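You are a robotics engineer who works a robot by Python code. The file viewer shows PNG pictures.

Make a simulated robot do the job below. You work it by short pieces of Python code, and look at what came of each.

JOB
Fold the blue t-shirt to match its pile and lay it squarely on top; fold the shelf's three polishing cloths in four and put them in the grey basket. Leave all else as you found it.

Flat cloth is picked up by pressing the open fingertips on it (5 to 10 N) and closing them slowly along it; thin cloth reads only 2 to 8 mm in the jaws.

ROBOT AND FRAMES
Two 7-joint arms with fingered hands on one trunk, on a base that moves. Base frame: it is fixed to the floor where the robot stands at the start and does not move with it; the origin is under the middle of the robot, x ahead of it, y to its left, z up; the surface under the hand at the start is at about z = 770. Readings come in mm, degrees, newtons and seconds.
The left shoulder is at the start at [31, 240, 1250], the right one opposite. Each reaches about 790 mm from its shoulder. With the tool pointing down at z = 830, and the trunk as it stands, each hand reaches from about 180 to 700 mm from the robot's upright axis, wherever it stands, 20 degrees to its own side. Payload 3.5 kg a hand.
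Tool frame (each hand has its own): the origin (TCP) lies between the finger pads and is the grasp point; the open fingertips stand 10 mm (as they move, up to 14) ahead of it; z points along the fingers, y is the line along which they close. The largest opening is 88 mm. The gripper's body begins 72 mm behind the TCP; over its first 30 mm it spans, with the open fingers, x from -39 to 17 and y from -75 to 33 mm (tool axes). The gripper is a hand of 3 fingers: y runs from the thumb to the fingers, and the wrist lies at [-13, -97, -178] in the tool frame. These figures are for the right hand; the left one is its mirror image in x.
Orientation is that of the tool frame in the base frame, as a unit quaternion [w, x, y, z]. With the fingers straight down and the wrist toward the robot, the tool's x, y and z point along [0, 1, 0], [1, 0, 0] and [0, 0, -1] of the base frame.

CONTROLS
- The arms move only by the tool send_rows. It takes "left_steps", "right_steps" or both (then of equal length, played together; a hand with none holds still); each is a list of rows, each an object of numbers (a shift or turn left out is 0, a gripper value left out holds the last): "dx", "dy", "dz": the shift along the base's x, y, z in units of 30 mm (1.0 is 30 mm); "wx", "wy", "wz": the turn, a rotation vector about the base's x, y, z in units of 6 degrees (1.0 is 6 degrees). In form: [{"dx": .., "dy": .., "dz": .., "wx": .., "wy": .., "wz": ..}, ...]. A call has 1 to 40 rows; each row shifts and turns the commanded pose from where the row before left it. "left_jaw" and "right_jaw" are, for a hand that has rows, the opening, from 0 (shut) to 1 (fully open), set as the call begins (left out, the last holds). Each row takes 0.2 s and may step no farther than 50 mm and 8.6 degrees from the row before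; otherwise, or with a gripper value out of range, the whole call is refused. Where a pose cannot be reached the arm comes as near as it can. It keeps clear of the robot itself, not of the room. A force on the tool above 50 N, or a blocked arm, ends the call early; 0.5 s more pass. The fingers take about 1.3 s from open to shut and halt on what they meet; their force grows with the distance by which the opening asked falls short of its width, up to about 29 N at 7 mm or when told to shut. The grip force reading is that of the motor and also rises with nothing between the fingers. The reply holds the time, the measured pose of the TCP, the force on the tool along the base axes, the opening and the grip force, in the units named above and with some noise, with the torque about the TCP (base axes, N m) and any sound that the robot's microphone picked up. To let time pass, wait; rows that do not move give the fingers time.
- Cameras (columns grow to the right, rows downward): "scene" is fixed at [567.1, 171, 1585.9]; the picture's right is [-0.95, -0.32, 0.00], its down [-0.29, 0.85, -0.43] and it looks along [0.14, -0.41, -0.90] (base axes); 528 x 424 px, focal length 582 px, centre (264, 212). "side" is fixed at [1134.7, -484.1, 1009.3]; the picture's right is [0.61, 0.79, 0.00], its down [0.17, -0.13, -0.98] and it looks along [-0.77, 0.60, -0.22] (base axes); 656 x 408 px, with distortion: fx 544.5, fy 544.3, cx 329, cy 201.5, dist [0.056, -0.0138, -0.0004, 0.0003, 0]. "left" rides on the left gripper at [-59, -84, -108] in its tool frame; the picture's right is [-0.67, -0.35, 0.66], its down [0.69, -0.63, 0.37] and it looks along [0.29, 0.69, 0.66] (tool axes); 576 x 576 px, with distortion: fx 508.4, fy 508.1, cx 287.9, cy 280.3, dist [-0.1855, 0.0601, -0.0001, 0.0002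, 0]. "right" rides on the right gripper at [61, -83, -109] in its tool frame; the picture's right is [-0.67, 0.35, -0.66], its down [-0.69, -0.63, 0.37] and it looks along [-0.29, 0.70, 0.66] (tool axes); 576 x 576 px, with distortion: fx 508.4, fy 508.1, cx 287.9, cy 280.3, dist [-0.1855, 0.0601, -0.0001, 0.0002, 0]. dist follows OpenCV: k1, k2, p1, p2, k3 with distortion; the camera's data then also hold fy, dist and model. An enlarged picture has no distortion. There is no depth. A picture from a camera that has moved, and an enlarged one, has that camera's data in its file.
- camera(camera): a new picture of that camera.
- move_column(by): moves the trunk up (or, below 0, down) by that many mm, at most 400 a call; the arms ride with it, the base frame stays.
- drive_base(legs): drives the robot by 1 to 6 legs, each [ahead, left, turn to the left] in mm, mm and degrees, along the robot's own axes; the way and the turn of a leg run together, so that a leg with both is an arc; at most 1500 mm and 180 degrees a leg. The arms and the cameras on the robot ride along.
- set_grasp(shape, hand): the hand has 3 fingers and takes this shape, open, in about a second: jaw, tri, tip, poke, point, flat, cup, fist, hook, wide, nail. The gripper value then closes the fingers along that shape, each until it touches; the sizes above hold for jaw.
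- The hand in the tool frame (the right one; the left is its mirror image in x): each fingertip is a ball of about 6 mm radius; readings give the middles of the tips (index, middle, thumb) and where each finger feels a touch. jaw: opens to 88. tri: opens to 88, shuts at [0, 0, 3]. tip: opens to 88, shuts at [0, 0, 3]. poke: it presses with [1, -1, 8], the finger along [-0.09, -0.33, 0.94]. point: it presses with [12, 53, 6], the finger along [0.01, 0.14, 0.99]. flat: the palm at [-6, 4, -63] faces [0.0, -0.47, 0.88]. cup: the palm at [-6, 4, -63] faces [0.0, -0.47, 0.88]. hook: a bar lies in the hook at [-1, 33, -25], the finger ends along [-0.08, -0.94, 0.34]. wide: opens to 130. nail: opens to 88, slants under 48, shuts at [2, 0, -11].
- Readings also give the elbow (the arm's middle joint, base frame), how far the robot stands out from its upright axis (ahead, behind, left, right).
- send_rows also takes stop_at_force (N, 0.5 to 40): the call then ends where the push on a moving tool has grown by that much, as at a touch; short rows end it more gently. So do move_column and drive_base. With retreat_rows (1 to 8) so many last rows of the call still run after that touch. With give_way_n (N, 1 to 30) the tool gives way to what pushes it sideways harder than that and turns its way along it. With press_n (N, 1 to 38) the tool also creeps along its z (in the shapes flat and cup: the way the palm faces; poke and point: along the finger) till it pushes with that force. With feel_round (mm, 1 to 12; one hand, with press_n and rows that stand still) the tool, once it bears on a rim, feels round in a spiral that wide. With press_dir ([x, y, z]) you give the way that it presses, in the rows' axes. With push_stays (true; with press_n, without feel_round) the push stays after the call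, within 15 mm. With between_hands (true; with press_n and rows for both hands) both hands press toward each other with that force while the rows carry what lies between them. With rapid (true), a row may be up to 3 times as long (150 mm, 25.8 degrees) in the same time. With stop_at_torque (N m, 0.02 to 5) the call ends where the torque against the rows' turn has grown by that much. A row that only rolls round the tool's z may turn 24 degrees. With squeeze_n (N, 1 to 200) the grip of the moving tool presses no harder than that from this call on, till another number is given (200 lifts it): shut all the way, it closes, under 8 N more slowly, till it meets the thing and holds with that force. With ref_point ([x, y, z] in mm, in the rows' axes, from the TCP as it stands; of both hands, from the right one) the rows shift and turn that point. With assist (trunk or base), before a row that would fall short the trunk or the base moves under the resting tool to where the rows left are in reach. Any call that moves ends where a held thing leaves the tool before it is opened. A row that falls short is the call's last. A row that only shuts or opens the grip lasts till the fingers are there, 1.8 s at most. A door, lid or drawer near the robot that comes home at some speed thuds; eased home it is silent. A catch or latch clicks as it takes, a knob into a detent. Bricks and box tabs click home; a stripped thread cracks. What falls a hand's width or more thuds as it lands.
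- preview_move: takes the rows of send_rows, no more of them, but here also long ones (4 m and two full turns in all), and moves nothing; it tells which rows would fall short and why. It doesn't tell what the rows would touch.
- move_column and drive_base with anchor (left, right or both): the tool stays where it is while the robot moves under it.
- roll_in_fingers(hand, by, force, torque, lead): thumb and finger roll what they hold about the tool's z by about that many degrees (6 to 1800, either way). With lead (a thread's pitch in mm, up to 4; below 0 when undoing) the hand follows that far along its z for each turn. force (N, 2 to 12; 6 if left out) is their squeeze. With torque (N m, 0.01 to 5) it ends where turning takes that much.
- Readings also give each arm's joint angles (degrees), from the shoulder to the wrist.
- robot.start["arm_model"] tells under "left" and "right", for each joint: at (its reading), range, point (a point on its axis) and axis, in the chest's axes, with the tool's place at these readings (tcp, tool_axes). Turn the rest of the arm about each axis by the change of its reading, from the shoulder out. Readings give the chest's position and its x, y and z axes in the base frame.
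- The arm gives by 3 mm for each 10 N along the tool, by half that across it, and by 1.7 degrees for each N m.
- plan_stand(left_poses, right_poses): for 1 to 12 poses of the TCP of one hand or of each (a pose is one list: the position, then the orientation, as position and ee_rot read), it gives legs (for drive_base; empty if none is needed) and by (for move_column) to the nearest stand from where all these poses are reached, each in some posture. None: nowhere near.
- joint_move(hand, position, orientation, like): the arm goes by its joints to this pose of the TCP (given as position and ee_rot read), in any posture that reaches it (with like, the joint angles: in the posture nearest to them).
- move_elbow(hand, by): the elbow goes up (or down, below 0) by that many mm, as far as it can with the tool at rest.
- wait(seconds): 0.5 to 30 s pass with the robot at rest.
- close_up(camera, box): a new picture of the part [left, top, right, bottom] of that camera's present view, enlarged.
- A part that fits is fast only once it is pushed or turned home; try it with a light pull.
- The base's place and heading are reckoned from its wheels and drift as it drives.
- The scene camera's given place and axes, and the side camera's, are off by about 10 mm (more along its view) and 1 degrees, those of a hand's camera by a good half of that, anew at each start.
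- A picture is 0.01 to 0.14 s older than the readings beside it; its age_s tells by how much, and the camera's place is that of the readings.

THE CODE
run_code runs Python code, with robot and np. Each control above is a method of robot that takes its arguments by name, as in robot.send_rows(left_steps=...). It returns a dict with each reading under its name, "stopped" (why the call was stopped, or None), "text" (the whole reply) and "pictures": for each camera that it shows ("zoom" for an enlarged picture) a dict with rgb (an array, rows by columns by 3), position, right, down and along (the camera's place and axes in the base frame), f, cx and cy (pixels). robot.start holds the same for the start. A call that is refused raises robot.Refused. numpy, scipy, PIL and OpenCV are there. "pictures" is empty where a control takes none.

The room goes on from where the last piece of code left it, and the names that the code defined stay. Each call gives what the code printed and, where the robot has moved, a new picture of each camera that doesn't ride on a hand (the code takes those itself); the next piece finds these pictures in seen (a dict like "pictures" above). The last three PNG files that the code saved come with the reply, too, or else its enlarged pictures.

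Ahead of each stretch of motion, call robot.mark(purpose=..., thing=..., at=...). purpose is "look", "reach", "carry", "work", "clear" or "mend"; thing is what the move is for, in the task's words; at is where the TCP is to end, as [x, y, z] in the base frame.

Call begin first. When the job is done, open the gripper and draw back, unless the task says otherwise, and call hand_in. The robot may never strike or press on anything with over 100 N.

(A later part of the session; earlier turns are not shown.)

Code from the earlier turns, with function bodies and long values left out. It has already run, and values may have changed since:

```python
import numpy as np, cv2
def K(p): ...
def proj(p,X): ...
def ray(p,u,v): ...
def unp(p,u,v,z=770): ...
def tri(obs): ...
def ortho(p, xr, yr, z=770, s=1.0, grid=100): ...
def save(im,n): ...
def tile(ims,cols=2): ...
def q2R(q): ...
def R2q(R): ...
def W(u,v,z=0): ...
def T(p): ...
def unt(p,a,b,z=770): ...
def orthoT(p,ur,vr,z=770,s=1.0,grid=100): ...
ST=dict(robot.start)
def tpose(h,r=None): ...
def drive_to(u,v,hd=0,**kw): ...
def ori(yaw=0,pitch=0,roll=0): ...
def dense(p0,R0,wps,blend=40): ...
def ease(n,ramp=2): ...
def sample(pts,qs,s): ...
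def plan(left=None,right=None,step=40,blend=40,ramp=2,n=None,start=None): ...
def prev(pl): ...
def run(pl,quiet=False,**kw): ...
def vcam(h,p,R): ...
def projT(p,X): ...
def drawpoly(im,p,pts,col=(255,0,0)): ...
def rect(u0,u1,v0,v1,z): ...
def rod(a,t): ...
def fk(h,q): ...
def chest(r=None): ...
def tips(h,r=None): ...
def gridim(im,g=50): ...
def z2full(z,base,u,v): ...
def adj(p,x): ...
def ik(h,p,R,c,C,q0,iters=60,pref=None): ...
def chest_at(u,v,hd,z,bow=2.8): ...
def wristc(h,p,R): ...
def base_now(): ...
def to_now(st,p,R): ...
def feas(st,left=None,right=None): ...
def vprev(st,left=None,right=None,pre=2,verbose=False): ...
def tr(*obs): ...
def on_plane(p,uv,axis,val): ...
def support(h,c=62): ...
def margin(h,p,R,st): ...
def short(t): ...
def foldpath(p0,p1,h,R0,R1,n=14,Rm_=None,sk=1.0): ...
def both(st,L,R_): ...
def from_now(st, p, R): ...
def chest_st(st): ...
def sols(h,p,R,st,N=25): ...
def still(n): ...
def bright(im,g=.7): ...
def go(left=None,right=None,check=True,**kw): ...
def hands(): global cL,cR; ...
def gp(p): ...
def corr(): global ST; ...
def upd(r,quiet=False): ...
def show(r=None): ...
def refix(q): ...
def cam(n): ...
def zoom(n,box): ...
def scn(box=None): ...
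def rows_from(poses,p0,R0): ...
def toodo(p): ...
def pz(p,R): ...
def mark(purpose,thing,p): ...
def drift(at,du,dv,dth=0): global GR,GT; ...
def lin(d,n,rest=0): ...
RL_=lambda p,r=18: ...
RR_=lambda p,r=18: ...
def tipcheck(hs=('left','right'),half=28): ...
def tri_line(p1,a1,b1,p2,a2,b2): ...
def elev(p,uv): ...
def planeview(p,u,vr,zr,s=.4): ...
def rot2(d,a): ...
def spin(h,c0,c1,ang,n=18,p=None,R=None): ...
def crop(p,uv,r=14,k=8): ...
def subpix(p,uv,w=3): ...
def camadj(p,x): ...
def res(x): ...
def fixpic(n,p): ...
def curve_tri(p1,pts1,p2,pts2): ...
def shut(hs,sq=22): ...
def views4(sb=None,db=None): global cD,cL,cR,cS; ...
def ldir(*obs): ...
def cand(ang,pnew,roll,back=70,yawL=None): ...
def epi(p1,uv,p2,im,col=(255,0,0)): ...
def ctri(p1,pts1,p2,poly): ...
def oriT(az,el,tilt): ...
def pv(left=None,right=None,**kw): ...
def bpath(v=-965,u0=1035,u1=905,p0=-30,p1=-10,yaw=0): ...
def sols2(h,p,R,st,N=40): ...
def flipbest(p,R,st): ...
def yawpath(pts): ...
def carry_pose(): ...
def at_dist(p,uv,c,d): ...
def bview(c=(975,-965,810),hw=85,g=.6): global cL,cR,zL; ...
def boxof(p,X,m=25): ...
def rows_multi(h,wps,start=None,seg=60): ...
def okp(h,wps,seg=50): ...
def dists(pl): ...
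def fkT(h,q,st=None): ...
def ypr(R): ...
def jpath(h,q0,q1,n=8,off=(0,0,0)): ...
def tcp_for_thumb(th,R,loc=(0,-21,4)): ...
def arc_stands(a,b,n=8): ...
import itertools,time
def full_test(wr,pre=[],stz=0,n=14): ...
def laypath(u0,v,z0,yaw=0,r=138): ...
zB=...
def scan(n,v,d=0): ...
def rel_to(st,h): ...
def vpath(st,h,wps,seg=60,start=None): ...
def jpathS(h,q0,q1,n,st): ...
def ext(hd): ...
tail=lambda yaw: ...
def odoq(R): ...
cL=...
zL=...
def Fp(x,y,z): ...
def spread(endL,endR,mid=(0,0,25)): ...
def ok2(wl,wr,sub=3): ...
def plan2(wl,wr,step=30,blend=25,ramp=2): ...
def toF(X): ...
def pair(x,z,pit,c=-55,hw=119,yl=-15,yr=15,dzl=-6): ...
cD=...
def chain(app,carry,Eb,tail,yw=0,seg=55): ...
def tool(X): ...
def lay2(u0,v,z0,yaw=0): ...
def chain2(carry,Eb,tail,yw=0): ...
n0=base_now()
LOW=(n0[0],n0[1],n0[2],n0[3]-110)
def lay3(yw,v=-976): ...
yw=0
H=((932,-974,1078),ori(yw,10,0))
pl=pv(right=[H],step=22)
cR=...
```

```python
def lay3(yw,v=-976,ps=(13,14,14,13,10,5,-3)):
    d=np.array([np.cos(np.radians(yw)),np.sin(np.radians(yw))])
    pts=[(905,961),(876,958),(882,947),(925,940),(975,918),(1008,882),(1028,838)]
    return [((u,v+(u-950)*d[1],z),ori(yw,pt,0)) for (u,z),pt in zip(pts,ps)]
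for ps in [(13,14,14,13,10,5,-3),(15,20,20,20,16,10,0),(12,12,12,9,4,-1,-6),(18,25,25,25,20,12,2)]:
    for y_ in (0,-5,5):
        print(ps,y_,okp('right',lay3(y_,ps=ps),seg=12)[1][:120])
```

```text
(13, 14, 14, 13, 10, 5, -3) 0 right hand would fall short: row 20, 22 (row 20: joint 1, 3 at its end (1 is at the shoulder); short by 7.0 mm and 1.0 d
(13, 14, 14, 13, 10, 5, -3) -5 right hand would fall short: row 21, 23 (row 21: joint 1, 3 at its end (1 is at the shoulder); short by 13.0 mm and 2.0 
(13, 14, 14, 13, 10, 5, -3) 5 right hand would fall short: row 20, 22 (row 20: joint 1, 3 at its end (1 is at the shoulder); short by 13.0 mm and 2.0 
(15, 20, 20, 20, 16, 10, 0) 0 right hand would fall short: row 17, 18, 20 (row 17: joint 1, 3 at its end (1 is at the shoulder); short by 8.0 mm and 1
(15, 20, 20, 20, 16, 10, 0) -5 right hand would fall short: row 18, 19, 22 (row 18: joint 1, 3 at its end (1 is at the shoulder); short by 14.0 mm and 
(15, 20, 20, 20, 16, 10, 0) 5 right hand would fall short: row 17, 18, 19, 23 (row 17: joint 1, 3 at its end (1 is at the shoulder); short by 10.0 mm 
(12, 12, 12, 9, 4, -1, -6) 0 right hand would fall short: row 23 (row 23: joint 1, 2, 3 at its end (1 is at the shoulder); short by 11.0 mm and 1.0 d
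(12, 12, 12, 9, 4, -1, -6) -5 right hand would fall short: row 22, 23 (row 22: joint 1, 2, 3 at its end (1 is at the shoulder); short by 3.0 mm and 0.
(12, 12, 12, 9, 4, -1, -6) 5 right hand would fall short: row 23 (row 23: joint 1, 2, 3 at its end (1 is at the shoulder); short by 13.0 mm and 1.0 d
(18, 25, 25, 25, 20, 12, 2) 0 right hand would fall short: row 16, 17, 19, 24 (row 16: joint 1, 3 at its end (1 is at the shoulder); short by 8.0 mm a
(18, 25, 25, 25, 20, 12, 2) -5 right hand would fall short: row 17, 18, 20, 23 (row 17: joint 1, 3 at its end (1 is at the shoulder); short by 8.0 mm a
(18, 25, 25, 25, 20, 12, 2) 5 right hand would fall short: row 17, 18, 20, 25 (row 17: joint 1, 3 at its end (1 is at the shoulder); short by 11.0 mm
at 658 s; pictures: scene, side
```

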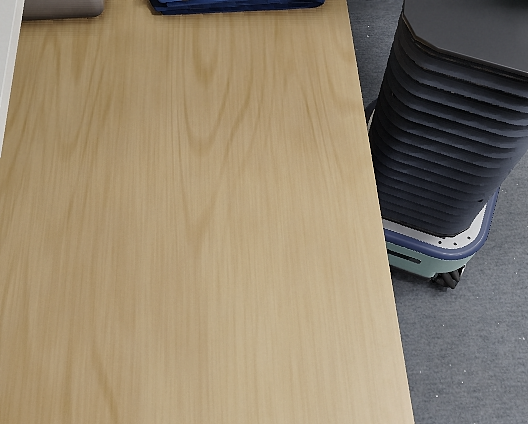

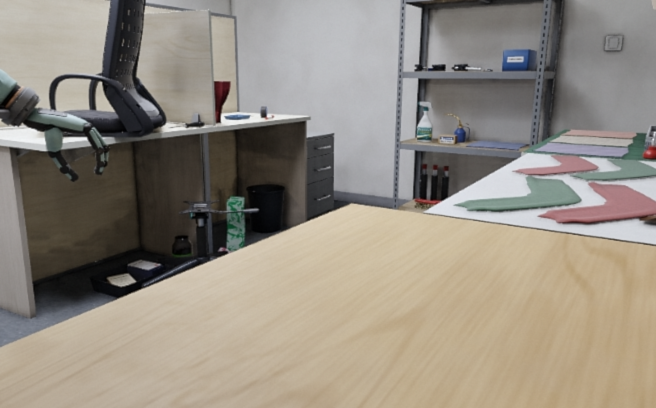

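```python
q=np.array(ST['right_joint angles'],float); c,C=chest_st(base_now()); p,R=tpose('right')
def selfmotion(q,sgn,n=60):
    out=[]; prev_=None
    for i in range(n):
        t,Rt,pts,ax=fk('right',q); J=np.vstack([np.cross(ax,t-pts).T,200*ax.T]); nv=np.linalg.svd(J)[2][-1]
        if prev_ is None:
            e2=fk('right',q+nv)[2][3]; nv*=np.sign((C@(e2-pts[3]))[2])*sgn
        elif nv@prev_<0: nv=-nv
        prev_=nv; q,e,pp=ik('right',p,R,c,C,q+6*nv,20); out.append((q.copy(),e,pp[3]))
    return out
for s in (-1,1):
    print(s)
    for qq,e,el in selfmotion(q,s)[3::6]: print('  ',qq.round(),round(e,1),el.round())
```

```text
-1
   [  80.  132. -116.   71.  133.  -48.   25.] 0.0 [  599. -1010.  1254.]
   [ 105.  138. -121.   70.  115.  -61.   35.] 0.0 [  590. -1035.  1210.]
   [ 128.  144. -120.   69.  101.  -78.   40.] 4.2 [  589. -1040.  1154.]
   [ 130.  144. -120.   69.  100.  -80.   40.] 9.1 [  590. -1039.  1151.]
   [ 130.  144. -120.   69.  100.  -80.   40.] 9.1 [  590. -1039.  1151.]
   [ 130.  144. -120.   69.  100.  -80.   40.] 9.1 [  590. -1039.  1151.]
   [ 130.  144. -120.   69.  100.  -80.   40.] 9.1 [  590. -1039.  1151.]
   [ 130.  144. -120.   69.  100.  -80.   40.] 9.1 [  590. -1039.  1151.]
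   [ 130.  144. -120.   69.  100.  -80.   40.] 9.1 [  590. -1039.  1151.]
   [ 130.  144. -120.   69.  100.  -80.   40.] 9.1 [  590. -1039.  1151.]
1
   [  47.  128. -103.   72.  159.  -38.    9.] 0.3 [ 611. -973. 1284.]
   [  45.  128. -102.   72.  161.  -38.    7.] 0.2 [ 612. -970. 1286.]
   [  45.  128. -102.   72.  161.  -38.    7.] 0.2 [ 612. -970. 1286.]
   [  45.  128. -102.   72.  161.  -38.    7.] 0.2 [ 612. -970. 1286.]
   [  45.  128. -102.   72.  161.  -38.    7.] 0.2 [ 612. -970. 1286.]
   [  45.  128. -102.   72.  161.  -38.    7.] 0.2 [ 612. -970. 1286.]
   [  45.  128. -102.   72.  161.  -38.    7.] 0.2 [ 612. -970. 1286.]
   [  45.  128. -102.   72.  161.  -38.    7.] 0.2 [ 612. -970. 1286.]
   [  45.  128. -102.   72.  161.  -38.    7.] 0.2 [ 612. -970. 1286.]
   [  45.  128. -102.   72.  161.  -38.    7.] 0.2 [ 612. -970. 1286.]
at 658 s; pictures: none, as the robot has not moved
```

```python
good=[]
for ps in [(8,8,8,4,-3,-8,-12),(12,12,10,4,-6,-12,-16),(4,4,2,-2,-8,-12,-14),(12,14,14,10,0,-10,-16)]:
    for y_ in (0,-8,8,-14):
        ok,t=okp('right',lay3(y_,ps=ps),seg=12); print(ps,y_,t[:140])
```

```text
(8, 8, 8, 4, -3, -8, -12) 0 right hand would fall short: row 21, 22, 23 (row 21: joint 2, 3 at its end (1 is at the shoulder); short by 11.0 mm and 1.0 degrees; another
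(8, 8, 8, 4, -3, -8, -12) -8 every row is in reach
(8, 8, 8, 4, -3, -8, -12) 8 right hand would fall short: row 23, 24, 25 (row 23: joint 2, 3 at its end (1 is at the shoulder); short by 9.0 mm and 1.0 degrees; another 
(8, 8, 8, 4, -3, -8, -12) -14 every row is in reach
(12, 12, 10, 4, -6, -12, -16) 0 every row is in reach
(12, 12, 10, 4, -6, -12, -16) -8 every row is in reach
(12, 12, 10, 4, -6, -12, -16) 8 right hand would fall short: row 21, 22, 23, 24 (row 21: joint 2, 3 at its end (1 is at the shoulder); short by 6.0 mm and 1.0 degrees; anot
(12, 12, 10, 4, -6, -12, -16) -14 every row is in reach
(4, 4, 2, -2, -8, -12, -14) 0 every row is in reach
(4, 4, 2, -2, -8, -12, -14) -8 every row is in reach
(4, 4, 2, -2, -8, -12, -14) 8 right hand would fall short: row 22, 23, 24, 25 (row 22: joint 2, 3 at its end (1 is at the shoulder); short by 5.0 mm and 0.0 degrees; anot
(4, 4, 2, -2, -8, -12, -14) -14 every row is in reach
(12, 14, 14, 10, 0, -10, -16) 0 right hand would fall short: row 21, 22, 23, 24 (row 21: joint 2, 3 at its end (1 is at the shoulder); short by 5.0 mm and 1.0 degrees; anot
(12, 14, 14, 10, 0, -10, -16) -8 every row is in reach
(12, 14, 14, 10, 0, -10, -16) 8 right hand would fall short: row 22, 23, 24, 25 (row 22: joint 2, 3 at its end (1 is at the shoulder); short by 3.0 mm and 0.0 degrees; anot
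(12, 14, 14, 10, 0, -10, -16) -14 every row is in reach
at 658 s; pictures: scene, side
```

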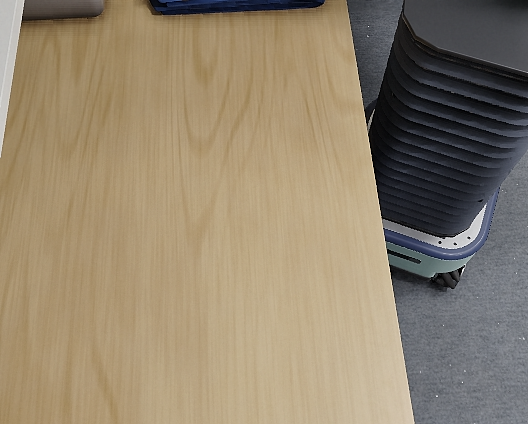

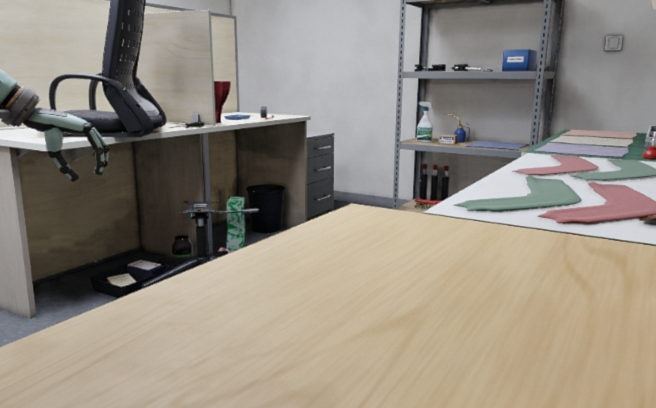

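```python
ps=(12,14,14,11,3,-6,-12); pts=[(905,961),(878,958),(884,947),(925,940),(975,918),(1008,882),(1026,838)]
L3=[((u,-976-(u-950)*0.05,z),ori(-10,pt,0)) for (u,z),pt in zip(pts,ps)]
ok,t=okp('right',L3,seg=12); print(t)
if ok:
    pl=pv(right=L3[:5],step=14,blend=8)
    if pl:
        run(pl); print(ST['right_fingertips']); cR=cam('right'); save(gridim(bright(cR['rgb'],.7)),'h.png'); print(okp('right',L3[5:],seg=10))
```

```text
every row is in reach
17 rows: every row is in reach
t 662.0 stopped: None
  left p [  80.6 -337.1  850.1] ypr [ 58.  -13.8  -0.2] F [ 0.2 -0.5 -1.1] w 23.1 gf 0.0 elb [-284. -512.  990.] q [7, 63, -26, 142, 33, -75, 78]
  right p [ 975.2 -976.1  917.4] ypr [-10.1   2.9  -0.2] F [-0.8 -1.   1.1] w 0.0 gf 18.0 elb [ 638. -957. 1249.] q [55, 119, -114, 67, 142, -24, 28]
  base [ 144. -794.] 66.6 chest [ 149. -780. 1143.] trav [-220.0, 234.0]
  >> stops so far: 1
[[4.5, 1.3, 2.3], [-5.8, 3.3, 3.4], [-1.4, -10.2, 4.0]]
(True, 'every row is in reach')
at 662 s; pictures: scene, side, h.png
```

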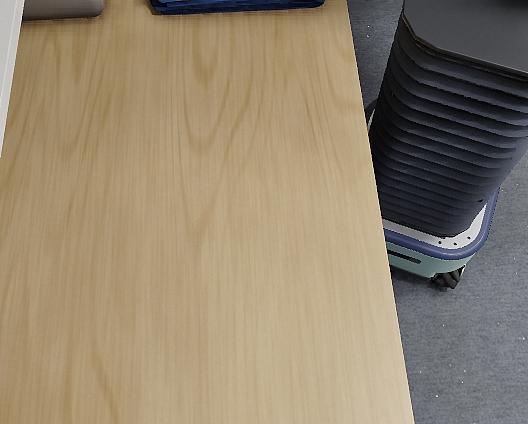

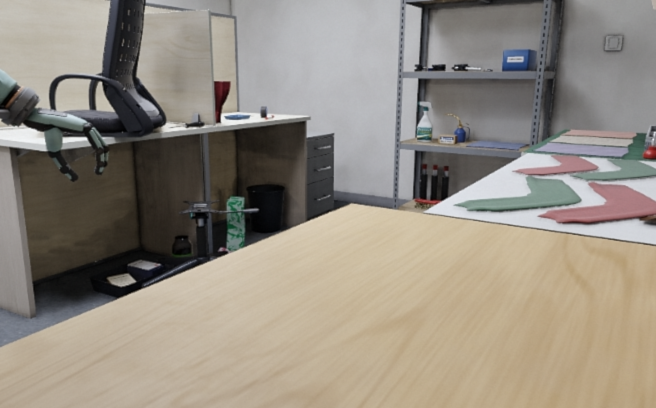

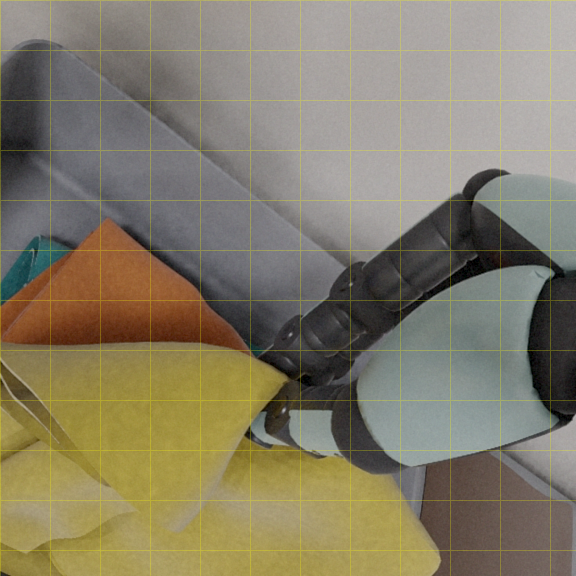

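```python
zR=zoom('right',[0,316,260,576]); im=zR['rgb'].astype(np.float32); g_=cv2.GaussianBlur(im,(0,0),1.2); lo,hi=np.percentile(g_[...,1][g_[...,2]<90],[2,99.5])
save(tile([gridim(bright(zR['rgb'],.8)),np.repeat(np.clip((g_[...,1:2]-lo)/(hi-lo)*255,0,255).astype(np.uint8),3,2)]),'a.png')
```

```text
at 662 s; pictures: a.png
```

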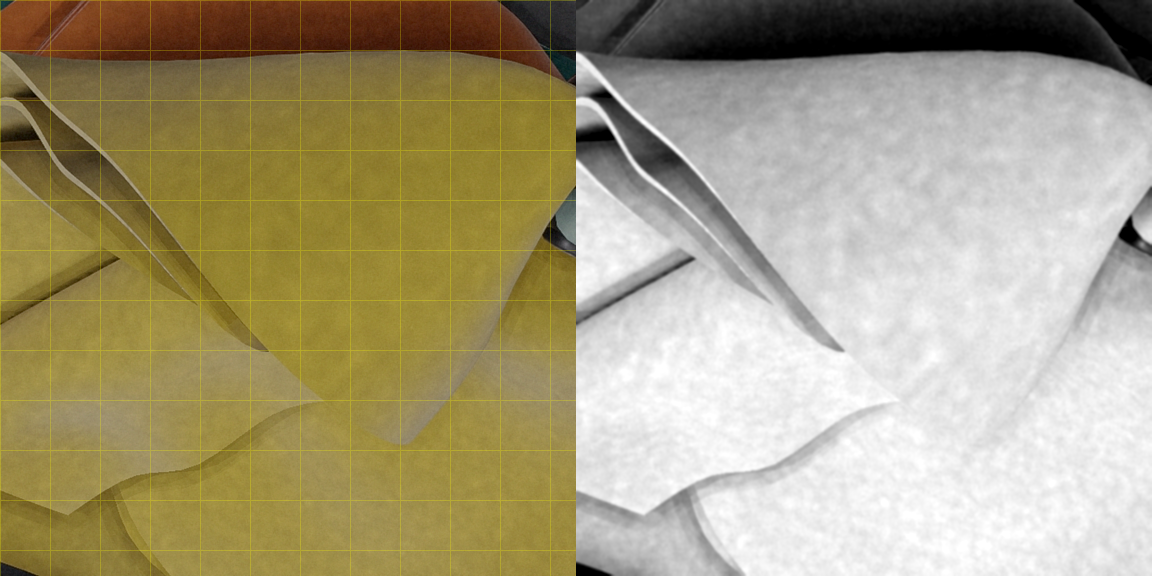

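```python
p634=np.array([632.8,-396.7,957.6]); R634=ori(73,0,0); v634=vcam('right',p634,R634)
def t634(X): return R634.inv().apply(np.array(X)-p634).round()
X,e=tr((v634,12,505),(cD,308.4,251.9)); print('B thumb outer',t634(X),e)
for n,uv in [('A finger outer',(301,245)),('D finger inner',(309.8,274)),('thumb fold corner',(377.6,280.4)),('thumb hem mid',(325,238)),('finger fold corner',(429,278))]:
    o=T(cD['position']); d=T(ray(cD,*uv)); print(n,[t634(o+d*s).tolist() for s in (470,500,530,560,590)])
p,R=tpose('right')
for uv in [(68,514),(190,468),(320,402),(115,492),(165,572),(0,325),(120,258)]:
    print(uv,[on_plane(zR,uv,2,z).round().tolist() for z in (800,830,860)])
```

```text
B thumb outer [ 23. -52. 113.] [2.6 2.6]
A finger outer [[-21.0, -102.0, 87.0], [1.0, -83.0, 95.0], [23.0, -65.0, 104.0], [45.0, -46.0, 113.0], [67.0, -28.0, 122.0]]
D finger inner [[-32.0, -101.0, 110.0], [-11.0, -83.0, 120.0], [11.0, -64.0, 131.0], [32.0, -46.0, 141.0], [53.0, -28.0, 151.0]]
thumb fold corner [[-74.0, -62.0, 115.0], [-55.0, -41.0, 125.0], [-36.0, -20.0, 136.0], [-18.0, 1.0, 146.0], [1.0, 23.0, 157.0]]
thumb hem mid [[-33.0, -85.0, 81.0], [-12.0, -66.0, 89.0], [9.0, -46.0, 98.0], [30.0, -27.0, 106.0], [51.0, -7.0, 115.0]]
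finger fold corner [[-106.0, -34.0, 111.0], [-90.0, -11.0, 121.0], [-73.0, 12.0, 131.0], [-56.0, 35.0, 142.0], [-40.0, 58.0, 152.0]]
(68, 514) [[915.0, -961.0, 800.0], [915.0, -954.0, 830.0], [915.0, -946.0, 860.0]]
(190, 468) [[928.0, -978.0, 800.0], [926.0, -968.0, 830.0], [925.0, -959.0, 860.0]]
(320, 402) [[948.0, -998.0, 800.0], [943.0, -985.0, 830.0], [939.0, -973.0, 860.0]]
(115, 492) [[921.0, -967.0, 800.0], [920.0, -959.0, 830.0], [919.0, -951.0, 860.0]]
(165, 572) [[912.0, -982.0, 800.0], [912.0, -972.0, 830.0], [913.0, -962.0, 860.0]]
(0, 325) [[938.0, -934.0, 800.0], [935.0, -930.0, 830.0], [932.0, -926.0, 860.0]]
(120, 258) [[957.0, -946.0, 800.0], [951.0, -941.0, 830.0], [945.0, -935.0, 860.0]]
at 662 s; pictures: none, as the robot has not moved
```

```python
def lay4(yw,ps,v=-978):
    pts=[(955,955),(920,978),(884,956),(890,940),(925,912),(965,886),(1000,862),(1022,838)]
    return [((u,v-(u-950)*0.0,z),ori(yw,pt,0)) for (u,z),pt in zip(pts,ps)]
for ps in [(12,30,36,35,26,10,-5,-12),(12,26,30,30,22,6,-8,-14),(12,30,40,40,30,15,0,-10)]:
    for y_ in (-10,-18,-25):
        print(ps,y_,okp('right',lay4(y_,ps),seg=16)[1][:130])
```

```text
(12, 30, 36, 35, 26, 10, -5, -12) -10 every row is in reach
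(12, 30, 36, 35, 26, 10, -5, -12) -18 every row is in reach
(12, 30, 36, 35, 26, 10, -5, -12) -25 every row is in reach
(12, 26, 30, 30, 22, 6, -8, -14) -10 every row is in reach
(12, 26, 30, 30, 22, 6, -8, -14) -18 every row is in reach
(12, 26, 30, 30, 22, 6, -8, -14) -25 every row is in reach
(12, 30, 40, 40, 30, 15, 0, -10) -10 right hand would fall short: row 30, 31, 32 (row 30: joint 2, 3 at its end (1 is at the shoulder); short by 6.0 mm and 2.0 degrees
(12, 30, 40, 40, 30, 15, 0, -10) -18 right hand would fall short: row 31, 32, 33 (row 31: joint 2, 3 at its end (1 is at the shoulder); short by 9.0 mm and 3.0 degrees
(12, 30, 40, 40, 30, 15, 0, -10) -25 right hand would fall short: row 33, 34, 35 (row 33: joint 2, 3 at its end (1 is at the shoulder); short by 9.0 mm and 3.0 degrees
at 662 s; pictures: scene, side
```

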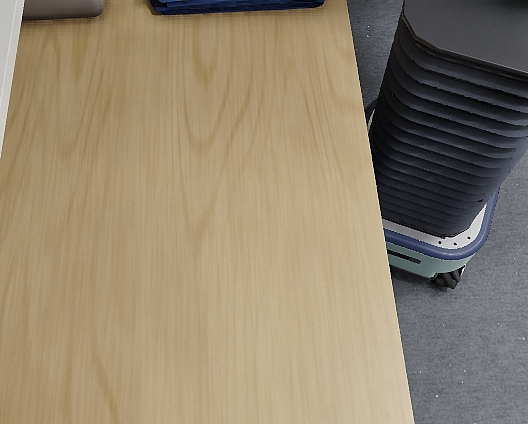

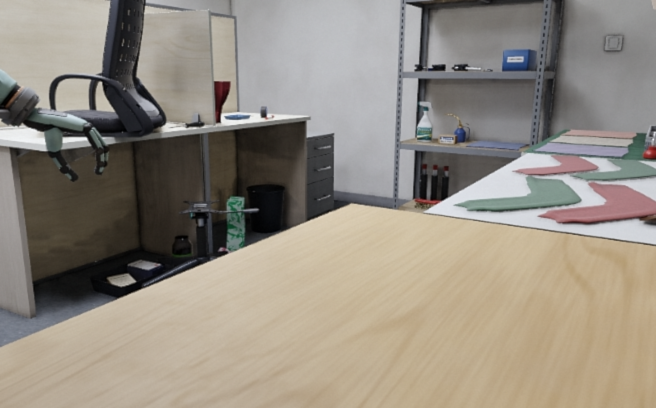

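```python
w=[((958,-977,950),ori(-14,14,0)),((940,-978,975),ori(-18,38,0))]
pl=pv(right=w,step=22,blend=15)
if pl:
    mark('mend','yellow polishing cloth',w[-1][0]); run(pl); time.sleep(.6); print(ST['right_fingertips']); cR=cam('right')
    def enh(z):
        g_=cv2.GaussianBlur(z['rgb'].astype(np.float32),(0,0),1.); y=g_[...,0]+g_[...,1]; m=(g_[...,1]>1.5*g_[...,2])&(g_[...,1]>.75*g_[...,0]); lo,hi=np.percentile(y[m],[1,99.7])
        return np.repeat(np.clip((y[...,None]-lo)/(hi-lo)*235+10,0,255).astype(np.uint8),3,2)
    save(tile([gridim(bright(cR['rgb'],.7)),enh(cR)]),'h.png')
```

```text
12 rows: right hand would fall short: row 8, 10 (row 8: joint 5 at its end (1 is at the shoulder); short by 3.0 mm and 3.0 degrees; no clear posture reaches the last pose from here; it does with the base 0.0 mm ahead and -100.0 to the left; it does with the tool turned by [20.0, -19.0, -13.0] degrees about the base axes; with assist the robot looks for a place from which the rows are in reach)
at 662 s; pictures: scene, side
```

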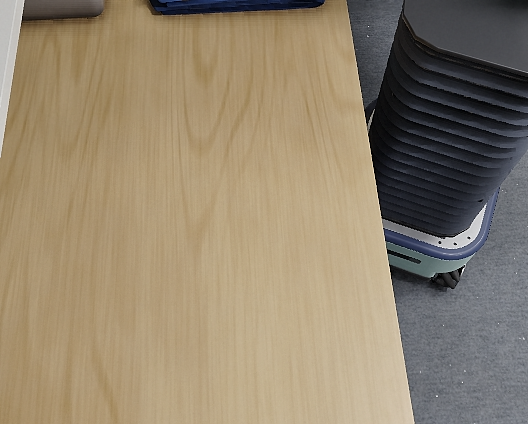

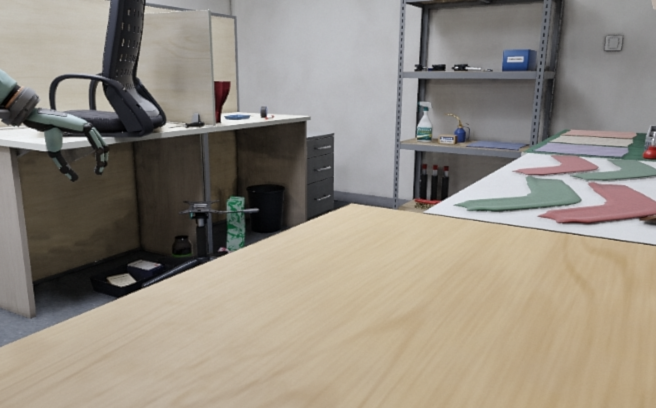

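```python
def enh(z):
    g_=cv2.GaussianBlur(z['rgb'].astype(np.float32),(0,0),1.); y=g_[...,0]+g_[...,1]; m=(g_[...,1]>1.5*g_[...,2])&(g_[...,1]>.75*g_[...,0]); lo,hi=np.percentile(y[m],[1,99.7])
    return np.repeat(np.clip((y[...,None]-lo)/(hi-lo)*235+10,0,255).astype(np.uint8),3,2)
w=[((952,-977,952),ori(-14,12,0)),((916,-978,968),ori(-18,32,0))]
pl=pv(right=w,step=22,blend=15)
if pl:
    mark('mend','yellow polishing cloth',w[-1][0]); run(pl); time.sleep(.6); print(ST['right_fingertips']); cR=cam('right')
    save(tile([gridim(bright(cR['rgb'],.7)),enh(cR)]),'h.png')
```

```text
10 rows: every row is in reach
t 664.5 stopped: None
  left p [  80.8 -336.9  849.8] ypr [ 58.  -13.8  -0.2] F [ 1.9 -0.4 -1.7] w 23.1 gf 0.1 elb [-283. -513.  990.] q [7, 63, -26, 142, 33, -75, 78]
  right p [ 916.  -977.2  967.6] ypr [-18.1  32.1  -0.5] F [ 0.  -2.8  0.4] w 0.0 gf 18.6 elb [ 645. -955. 1234.] q [78, 118, -125, 46, 165, -81, 37]
  base [ 144. -794.] 66.6 chest [ 149. -780. 1143.] trav [-220.0, 234.0]
  >> stops so far: 1
[[4.5, 1.3, 2.3], [-5.8, 3.3, 3.4], [-1.4, -10.2, 4.0]]
at 665 s; pictures: scene, side, h.png
```

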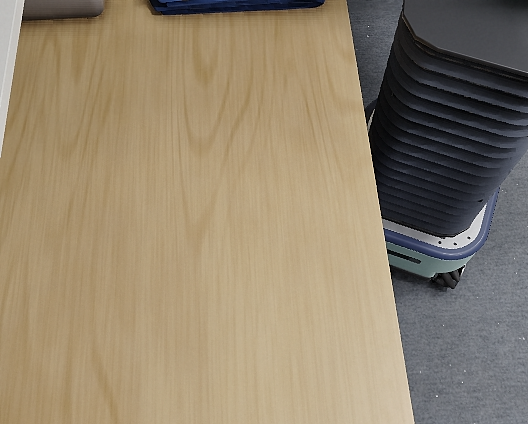

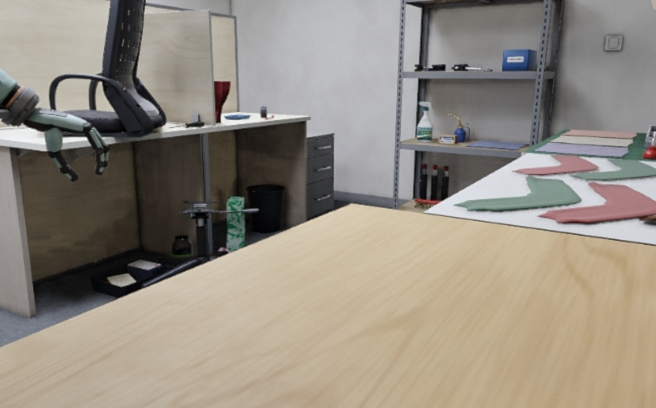

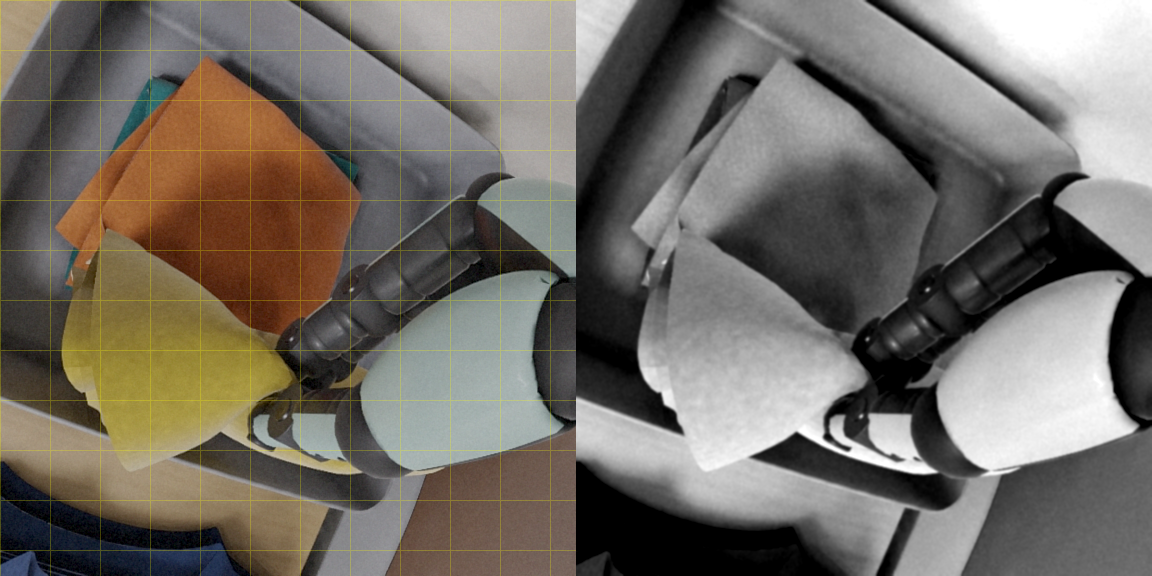

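```python
p,R=tpose('right'); print('cam',T(cR['position']).round())
print('ridge end',at_dist(cR,(130,468),p,72),at_dist(cR,(130,468),p,62))
for uv in [(105,230),(75,270),(62,350),(85,400),(355,380),(440,468),(300,468)]:
    print(uv,[(on_plane(cR,uv,2,z)-p).round().tolist() for z in (810,840,900,950)])
zR=zoom('right',[30,210,310,490]); save(tile([gridim(bright(zR['rgb'],.8)),enh(zR)]),'a.png')
```

```text
cam [ 925. -917. 1094.]
ridge end [array([ 901., -934., 1023.]), array([ 866., -958.,  919.])] [array([ 896., -937., 1010.]), array([ 870., -955.,  932.])]
(105, 230) [[29.0, 61.0, -158.0], [26.0, 61.0, -128.0], [22.0, 61.0, -68.0], [19.0, 61.0, -18.0]]
(75, 270) [[2.0, 66.0, -158.0], [3.0, 65.0, -128.0], [4.0, 64.0, -68.0], [5.0, 63.0, -18.0]]
(62, 350) [[-39.0, 54.0, -158.0], [-34.0, 55.0, -128.0], [-24.0, 56.0, -68.0], [-16.0, 57.0, -18.0]]
(85, 400) [[-59.0, 32.0, -158.0], [-52.0, 35.0, -128.0], [-38.0, 41.0, -68.0], [-26.0, 46.0, -18.0]]
(355, 380) [[12.0, -117.0, -158.0], [11.0, -98.0, -128.0], [11.0, -61.0, -68.0], [10.0, -30.0, -18.0]]
(440, 468) [[-22.0, -215.0, -158.0], [-19.0, -186.0, -128.0], [-12.0, -128.0, -68.0], [-7.0, -79.0, -18.0]]
(300, 468) [[-53.0, -106.0, -158.0], [-47.0, -89.0, -128.0], [-34.0, -54.0, -68.0], [-23.0, -24.0, -18.0]]
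at 666 s; pictures: a.png
```

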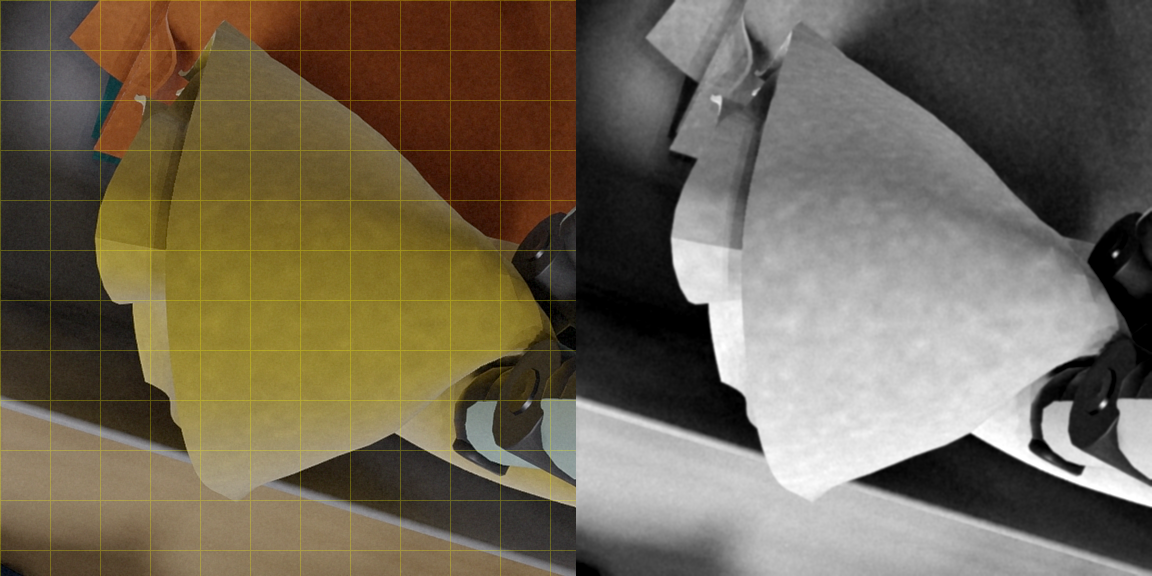

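```python
L5=[((886,-978,966),ori(-18,35,0)),((889,-978,947),ori(-18,36,0)),((928,-978,922),ori(-18,28,0)),((966,-978,894),ori(-16,12,0)),((1003,-978,868),ori(-13,-4,0)),((1031,-978,841),ori(-10,-13,0))]
ok,t=okp('right',L5,seg=14); print(t)
if ok:
    pl=pv(right=L5[:3],step=14,blend=8)
    if pl:
        mark('carry','yellow polishing cloth',L5[-1][0]); run(pl); cR=cam('right'); save(tile([gridim(bright(cR['rgb'],.7)),enh(cR)]),'h.png'); print(okp('right',L5[3:],seg=12))
```

```text
every row is in reach
10 rows: every row is in reach
t 668.5 stopped: None
  left p [  80.6 -337.4  850.2] ypr [ 58.  -13.8  -0.2] F [ 1.9 -1.   1.4] w 23.1 gf 0.1 elb [-283. -513.  989.] q [7, 63, -26, 142, 33, -75, 78]
  right p [ 926.  -979.2  922.6] ypr [-18.1  27.7   0.2] F [ 1.1 -3.1  2.3] w 0.0 gf 17.9 elb [ 649. -950. 1224.] q [90, 116, -144, 49, 165, -66, 32]
  base [ 144. -794.] 66.6 chest [ 149. -780. 1143.] trav [-220.0, 234.0]
  >> stops so far: 1
(True, 'every row is in reach')
at 669 s; pictures: scene, side, h.png
```

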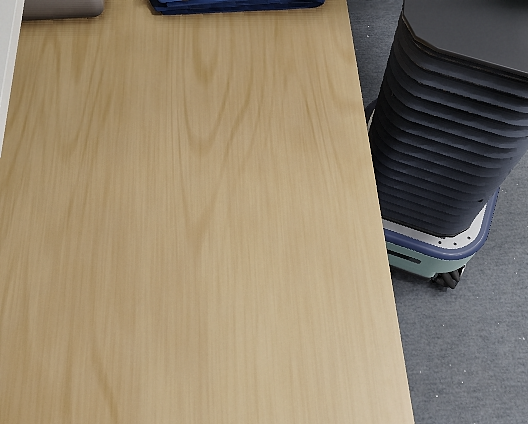

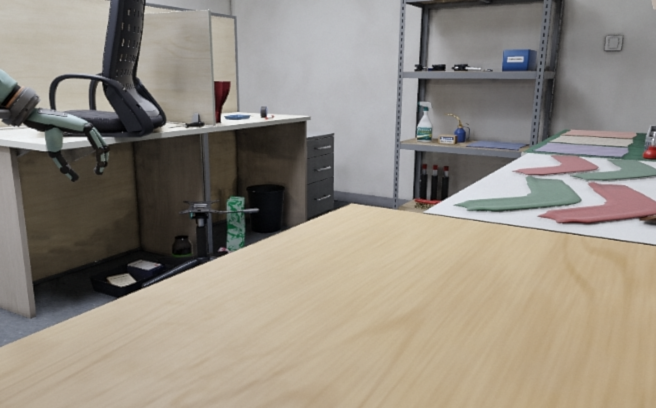

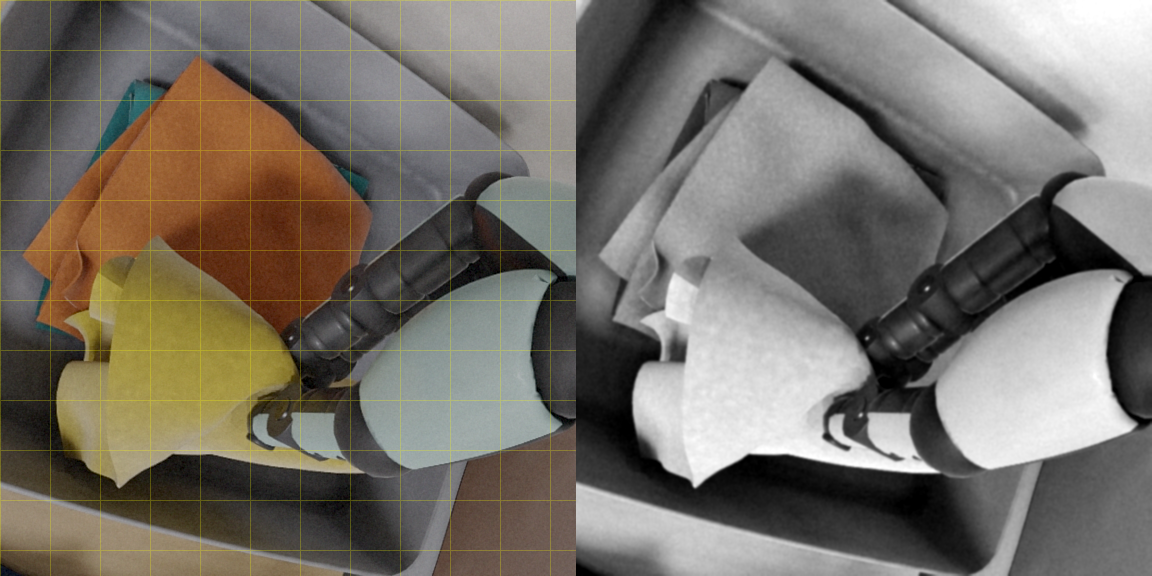

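```python
p,R=tpose('right'); print('cam',T(cR['position']).round())
for uv in [(160,236),(97,265),(66,318),(58,410),(120,487),(175,455),(355,380)]:
    print(uv,[on_plane(cR,uv,2,z).round().tolist() for z in (795,820,860,900)])
zR=zoom('right',[30,220,310,500]); save(tile([gridim(bright(zR['rgb'],.8)),enh(zR)]),'a.png')
```

```text
cam [ 925. -917. 1049.]
(160, 236) [[972.0, -945.0, 795.0], [967.0, -942.0, 820.0], [960.0, -938.0, 860.0], [953.0, -933.0, 900.0]]
(97, 265) [[946.0, -923.0, 795.0], [944.0, -923.0, 820.0], [940.0, -922.0, 860.0], [937.0, -920.0, 900.0]]
(66, 318) [[917.0, -921.0, 795.0], [918.0, -920.0, 820.0], [919.0, -920.0, 860.0], [920.0, -919.0, 900.0]]
(58, 410) [[875.0, -935.0, 795.0], [880.0, -933.0, 820.0], [888.0, -930.0, 860.0], [896.0, -927.0, 900.0]]
(120, 487) [[850.0, -977.0, 795.0], [857.0, -971.0, 820.0], [869.0, -961.0, 860.0], [881.0, -952.0, 900.0]]
(175, 455) [[874.0, -997.0, 795.0], [879.0, -989.0, 820.0], [887.0, -976.0, 860.0], [895.0, -964.0, 900.0]]
(355, 380) [[946.0, -1080.0, 795.0], [944.0, -1064.0, 820.0], [941.0, -1038.0, 860.0], [938.0, -1012.0, 900.0]]
at 670 s; pictures: a.png
```

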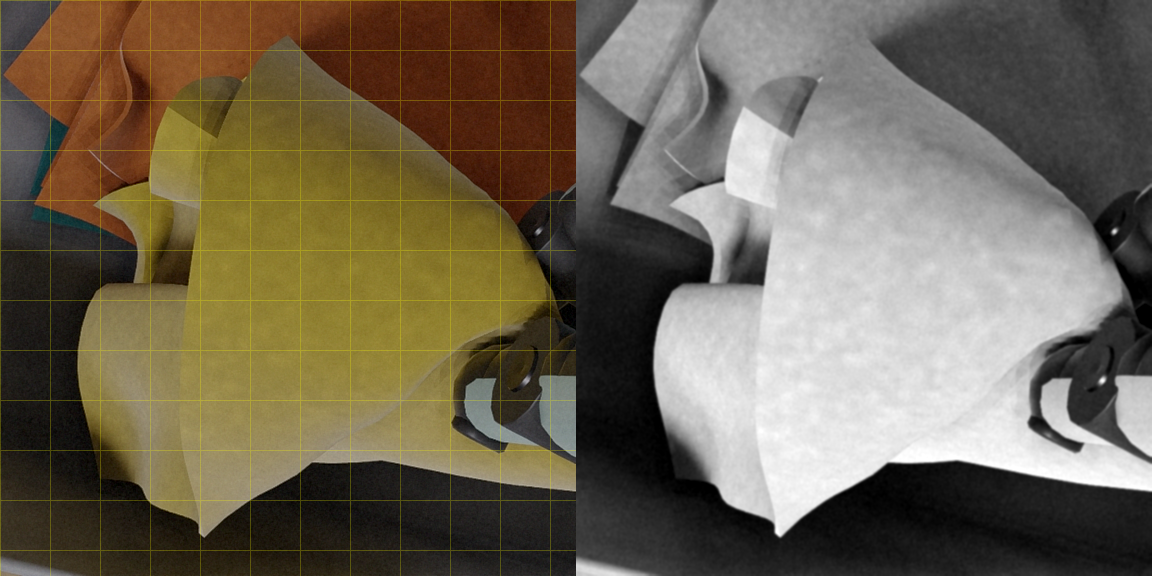

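```python
tg=np.array([(950,-940,800),(930,-960,920),(1040,-930,810),(870,-940,830)])
for pos,R in [((590,-630,1120),ori(-18,-10,-30)),((620,-620,1120),ori(-10,-10,-20)),((640,-600,1110),ori(0,-15,0)),((660,-590,1110),ori(-5,-25,0)),((680,-560,1080),ori(-10,-25,0))]:
    v=vcam('left',pos,R); w=[((330,-330,1000),ori(35,-14,0)),((500,-470,1090),ori(10,-14,0)),(pos,R)]
    print(pos,ypr(R),'cam',T(v['position']).round(),projT(v,tg).round().tolist(),okp('left',w,seg=40)[1][:140])
```

```text
(590, -630, 1120) [-18. -10. -30.] cam [ 492. -595. 1226.] [[381.0, 260.0], [385.0, 182.0], [333.0, 239.0], [421.0, 262.0]] left hand would fall short: row 20 (row 20: the arm would meet the robot's body; short by 17.0 mm and 4.0 degrees; no clear posture reaches 
(620, -620, 1120) [-10. -10. -20.] cam [ 515. -620. 1224.] [[490.0, 212.0], [492.0, 127.0], [437.0, 190.0], [535.0, 214.0]] left hand would fall short: row 19 (row 19: the arm would meet the robot's body; short by 31.0 mm and 5.0 degrees; no clear posture reaches 
(640, -600, 1110) [  0. -15.   0.] cam [ 531. -659. 1192.] [[685.0, 78.0], [-10000.0, -10000.0], [612.0, 63.0], [-10000.0, -10000.0]] left hand would fall short: row 19 (row 19: the arm would meet the robot's body; short by 37.0 mm and 2.0 degrees; no clear posture reaches 
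(660, -590, 1110) [ -5. -25.  -0.] cam [ 534. -638. 1172.] [[729.0, 136.0], [-10000.0, -10000.0], [650.0, 128.0], [-10000.0, -10000.0]] left hand would fall short: row 19 (row 19: the arm would meet the robot's body; short by 21.0 mm and 2.0 degrees; no clear posture reaches 
(680, -560, 1080) [-10. -25.   0.] cam [ 551. -597. 1142.] [[709.0, 110.0], [-10000.0, -10000.0], [629.0, 111.0], [-10000.0, -10000.0]] left hand would fall short: row 19 (row 19: the arm would meet the robot's body; short by 29.0 mm and 3.0 degrees; no clear posture reaches
at 670 s; pictures: scene, side
```

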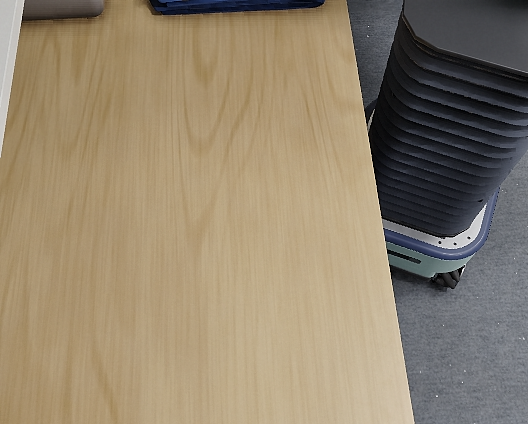

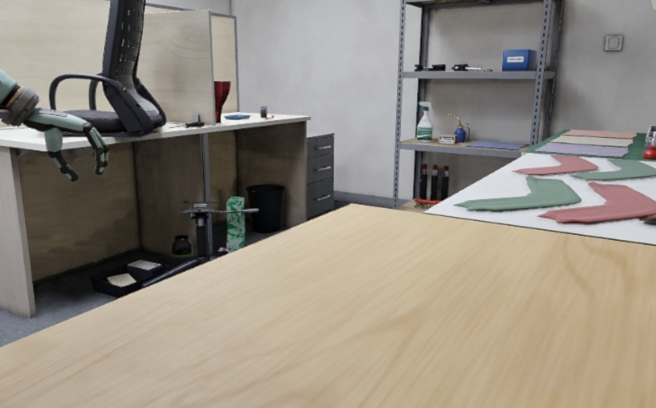

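```python
for pos,R in [((540,-500,1110),ori(-18,-12,-25)),((580,-520,1100),ori(-15,-12,-30)),((600,-480,1100),ori(-18,-12,-30)),((560,-560,1120),ori(-18,-10,-30)),((620,-520,1080),ori(-8,-15,-40)),((640,-480,1080),ori(-8,-15,-45))]:
    v=vcam('left',pos,R); w=[((300,-330,980),ori(35,-14,-5)),(pos,R)]
    print(pos,ypr(R),'cam',T(v['position']).round(),projT(v,tg).round().tolist(),okp('left',w,seg=40)[1][:140])
```

```text
(540, -500, 1110) [-18. -12. -25.] cam [ 436. -474. 1212.] [[440.0, 191.0], [440.0, 115.0], [393.0, 179.0], [478.0, 184.0]] every row is in reach
(580, -520, 1100) [-15. -12. -30.] cam [ 477. -489. 1202.] [[451.0, 217.0], [461.0, 138.0], [403.0, 200.0], [494.0, 215.0]] every row is in reach
(600, -480, 1100) [-18. -12. -30.] cam [ 499. -444. 1202.] [[459.0, 210.0], [469.0, 131.0], [409.0, 195.0], [503.0, 205.0]] left hand would fall short: row 16 (row 16: the arm is stretched; short by 35.0 mm and 6.0 degrees; no clear posture reaches the last pose f
(560, -560, 1120) [-18. -10. -30.] cam [ 462. -525. 1226.] [[400.0, 229.0], [406.0, 153.0], [353.0, 211.0], [439.0, 227.0]] every row is in reach
(620, -520, 1080) [ -8. -15. -40.] cam [ 513. -481. 1174.] [[483.0, 278.0], [508.0, 197.0], [435.0, 252.0], [530.0, 282.0]] left hand would fall short: row 17 (row 17: the arm would meet the robot's body; short by 24.0 mm and 4.0 degrees; no clear posture reaches 
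(640, -480, 1080) [ -8. -15. -45.] cam [ 535. -430. 1172.] [[490.0, 298.0], [521.0, 220.0], [442.0, 271.0], [539.0, 303.0]] left hand would fall short: row 16, 17 (row 16: the arm would meet the robot's body; short by 21.0 mm and 4.0 degrees; no clear posture reac
at 670 s; pictures: scene, side
```

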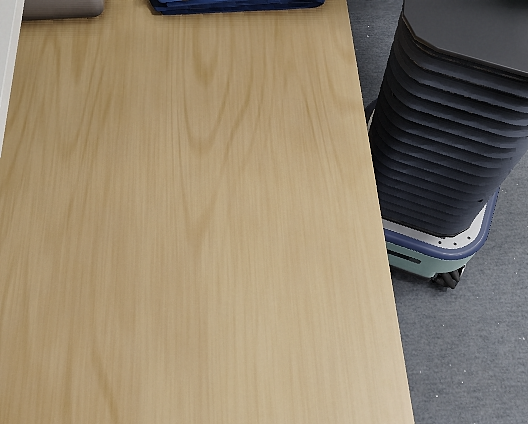

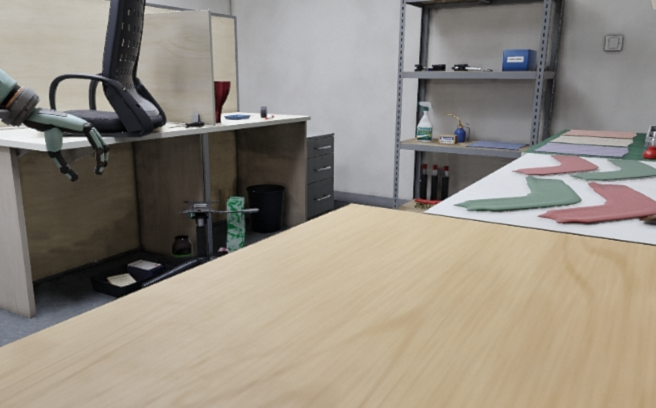

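```python
pos,R=(570,-520,1110),ori(-15,-12,-28)
pl=pv(left=[((300,-330,980),ori(35,-14,-5)),(pos,R)],step=44,blend=60)
def bv(c=(945,-960,850),hw=62):
    global cL,cR,zL
    cL=cam('left'); cR=cam('right'); q=np.clip(projT(cL,c)[0],hw,576-hw); zL=zoom('left',[q[0]-hw,q[1]-hw,q[0]+hw,q[1]+hw])
    save(tile([gridim(bright(zL['rgb'],.7)),gridim(bright(cR['rgb'],.7))]),'h.png')
if pl:
    mark('look','yellow polishing cloth',pos); run(pl); bv(hw=75)
```

```text
16 rows: every row is in reach
t 674.0 stopped: None
  left p [ 568.1 -518.3 1110.2] ypr [-14.7 -11.8 -27.7] F [-0.1 -2.2  0.7] w 23.1 gf 0.0 elb [ 195. -443. 1156.] q [102, -4, -39, 44, 125, -83, 11]
  right p [ 928.  -979.1  922. ] ypr [-18.1  27.7   0.1] F [ 1.  -3.7  1.5] w 0.0 gf 17.7 elb [ 649. -952. 1224.] q [92, 116, -145, 49, 164, -66, 32]
  base [ 144. -794.] 66.6 chest [ 151. -780. 1143.] trav [-220.0, 234.0]
  >> stops so far: 1
at 674 s; pictures: scene, side, h.png
```

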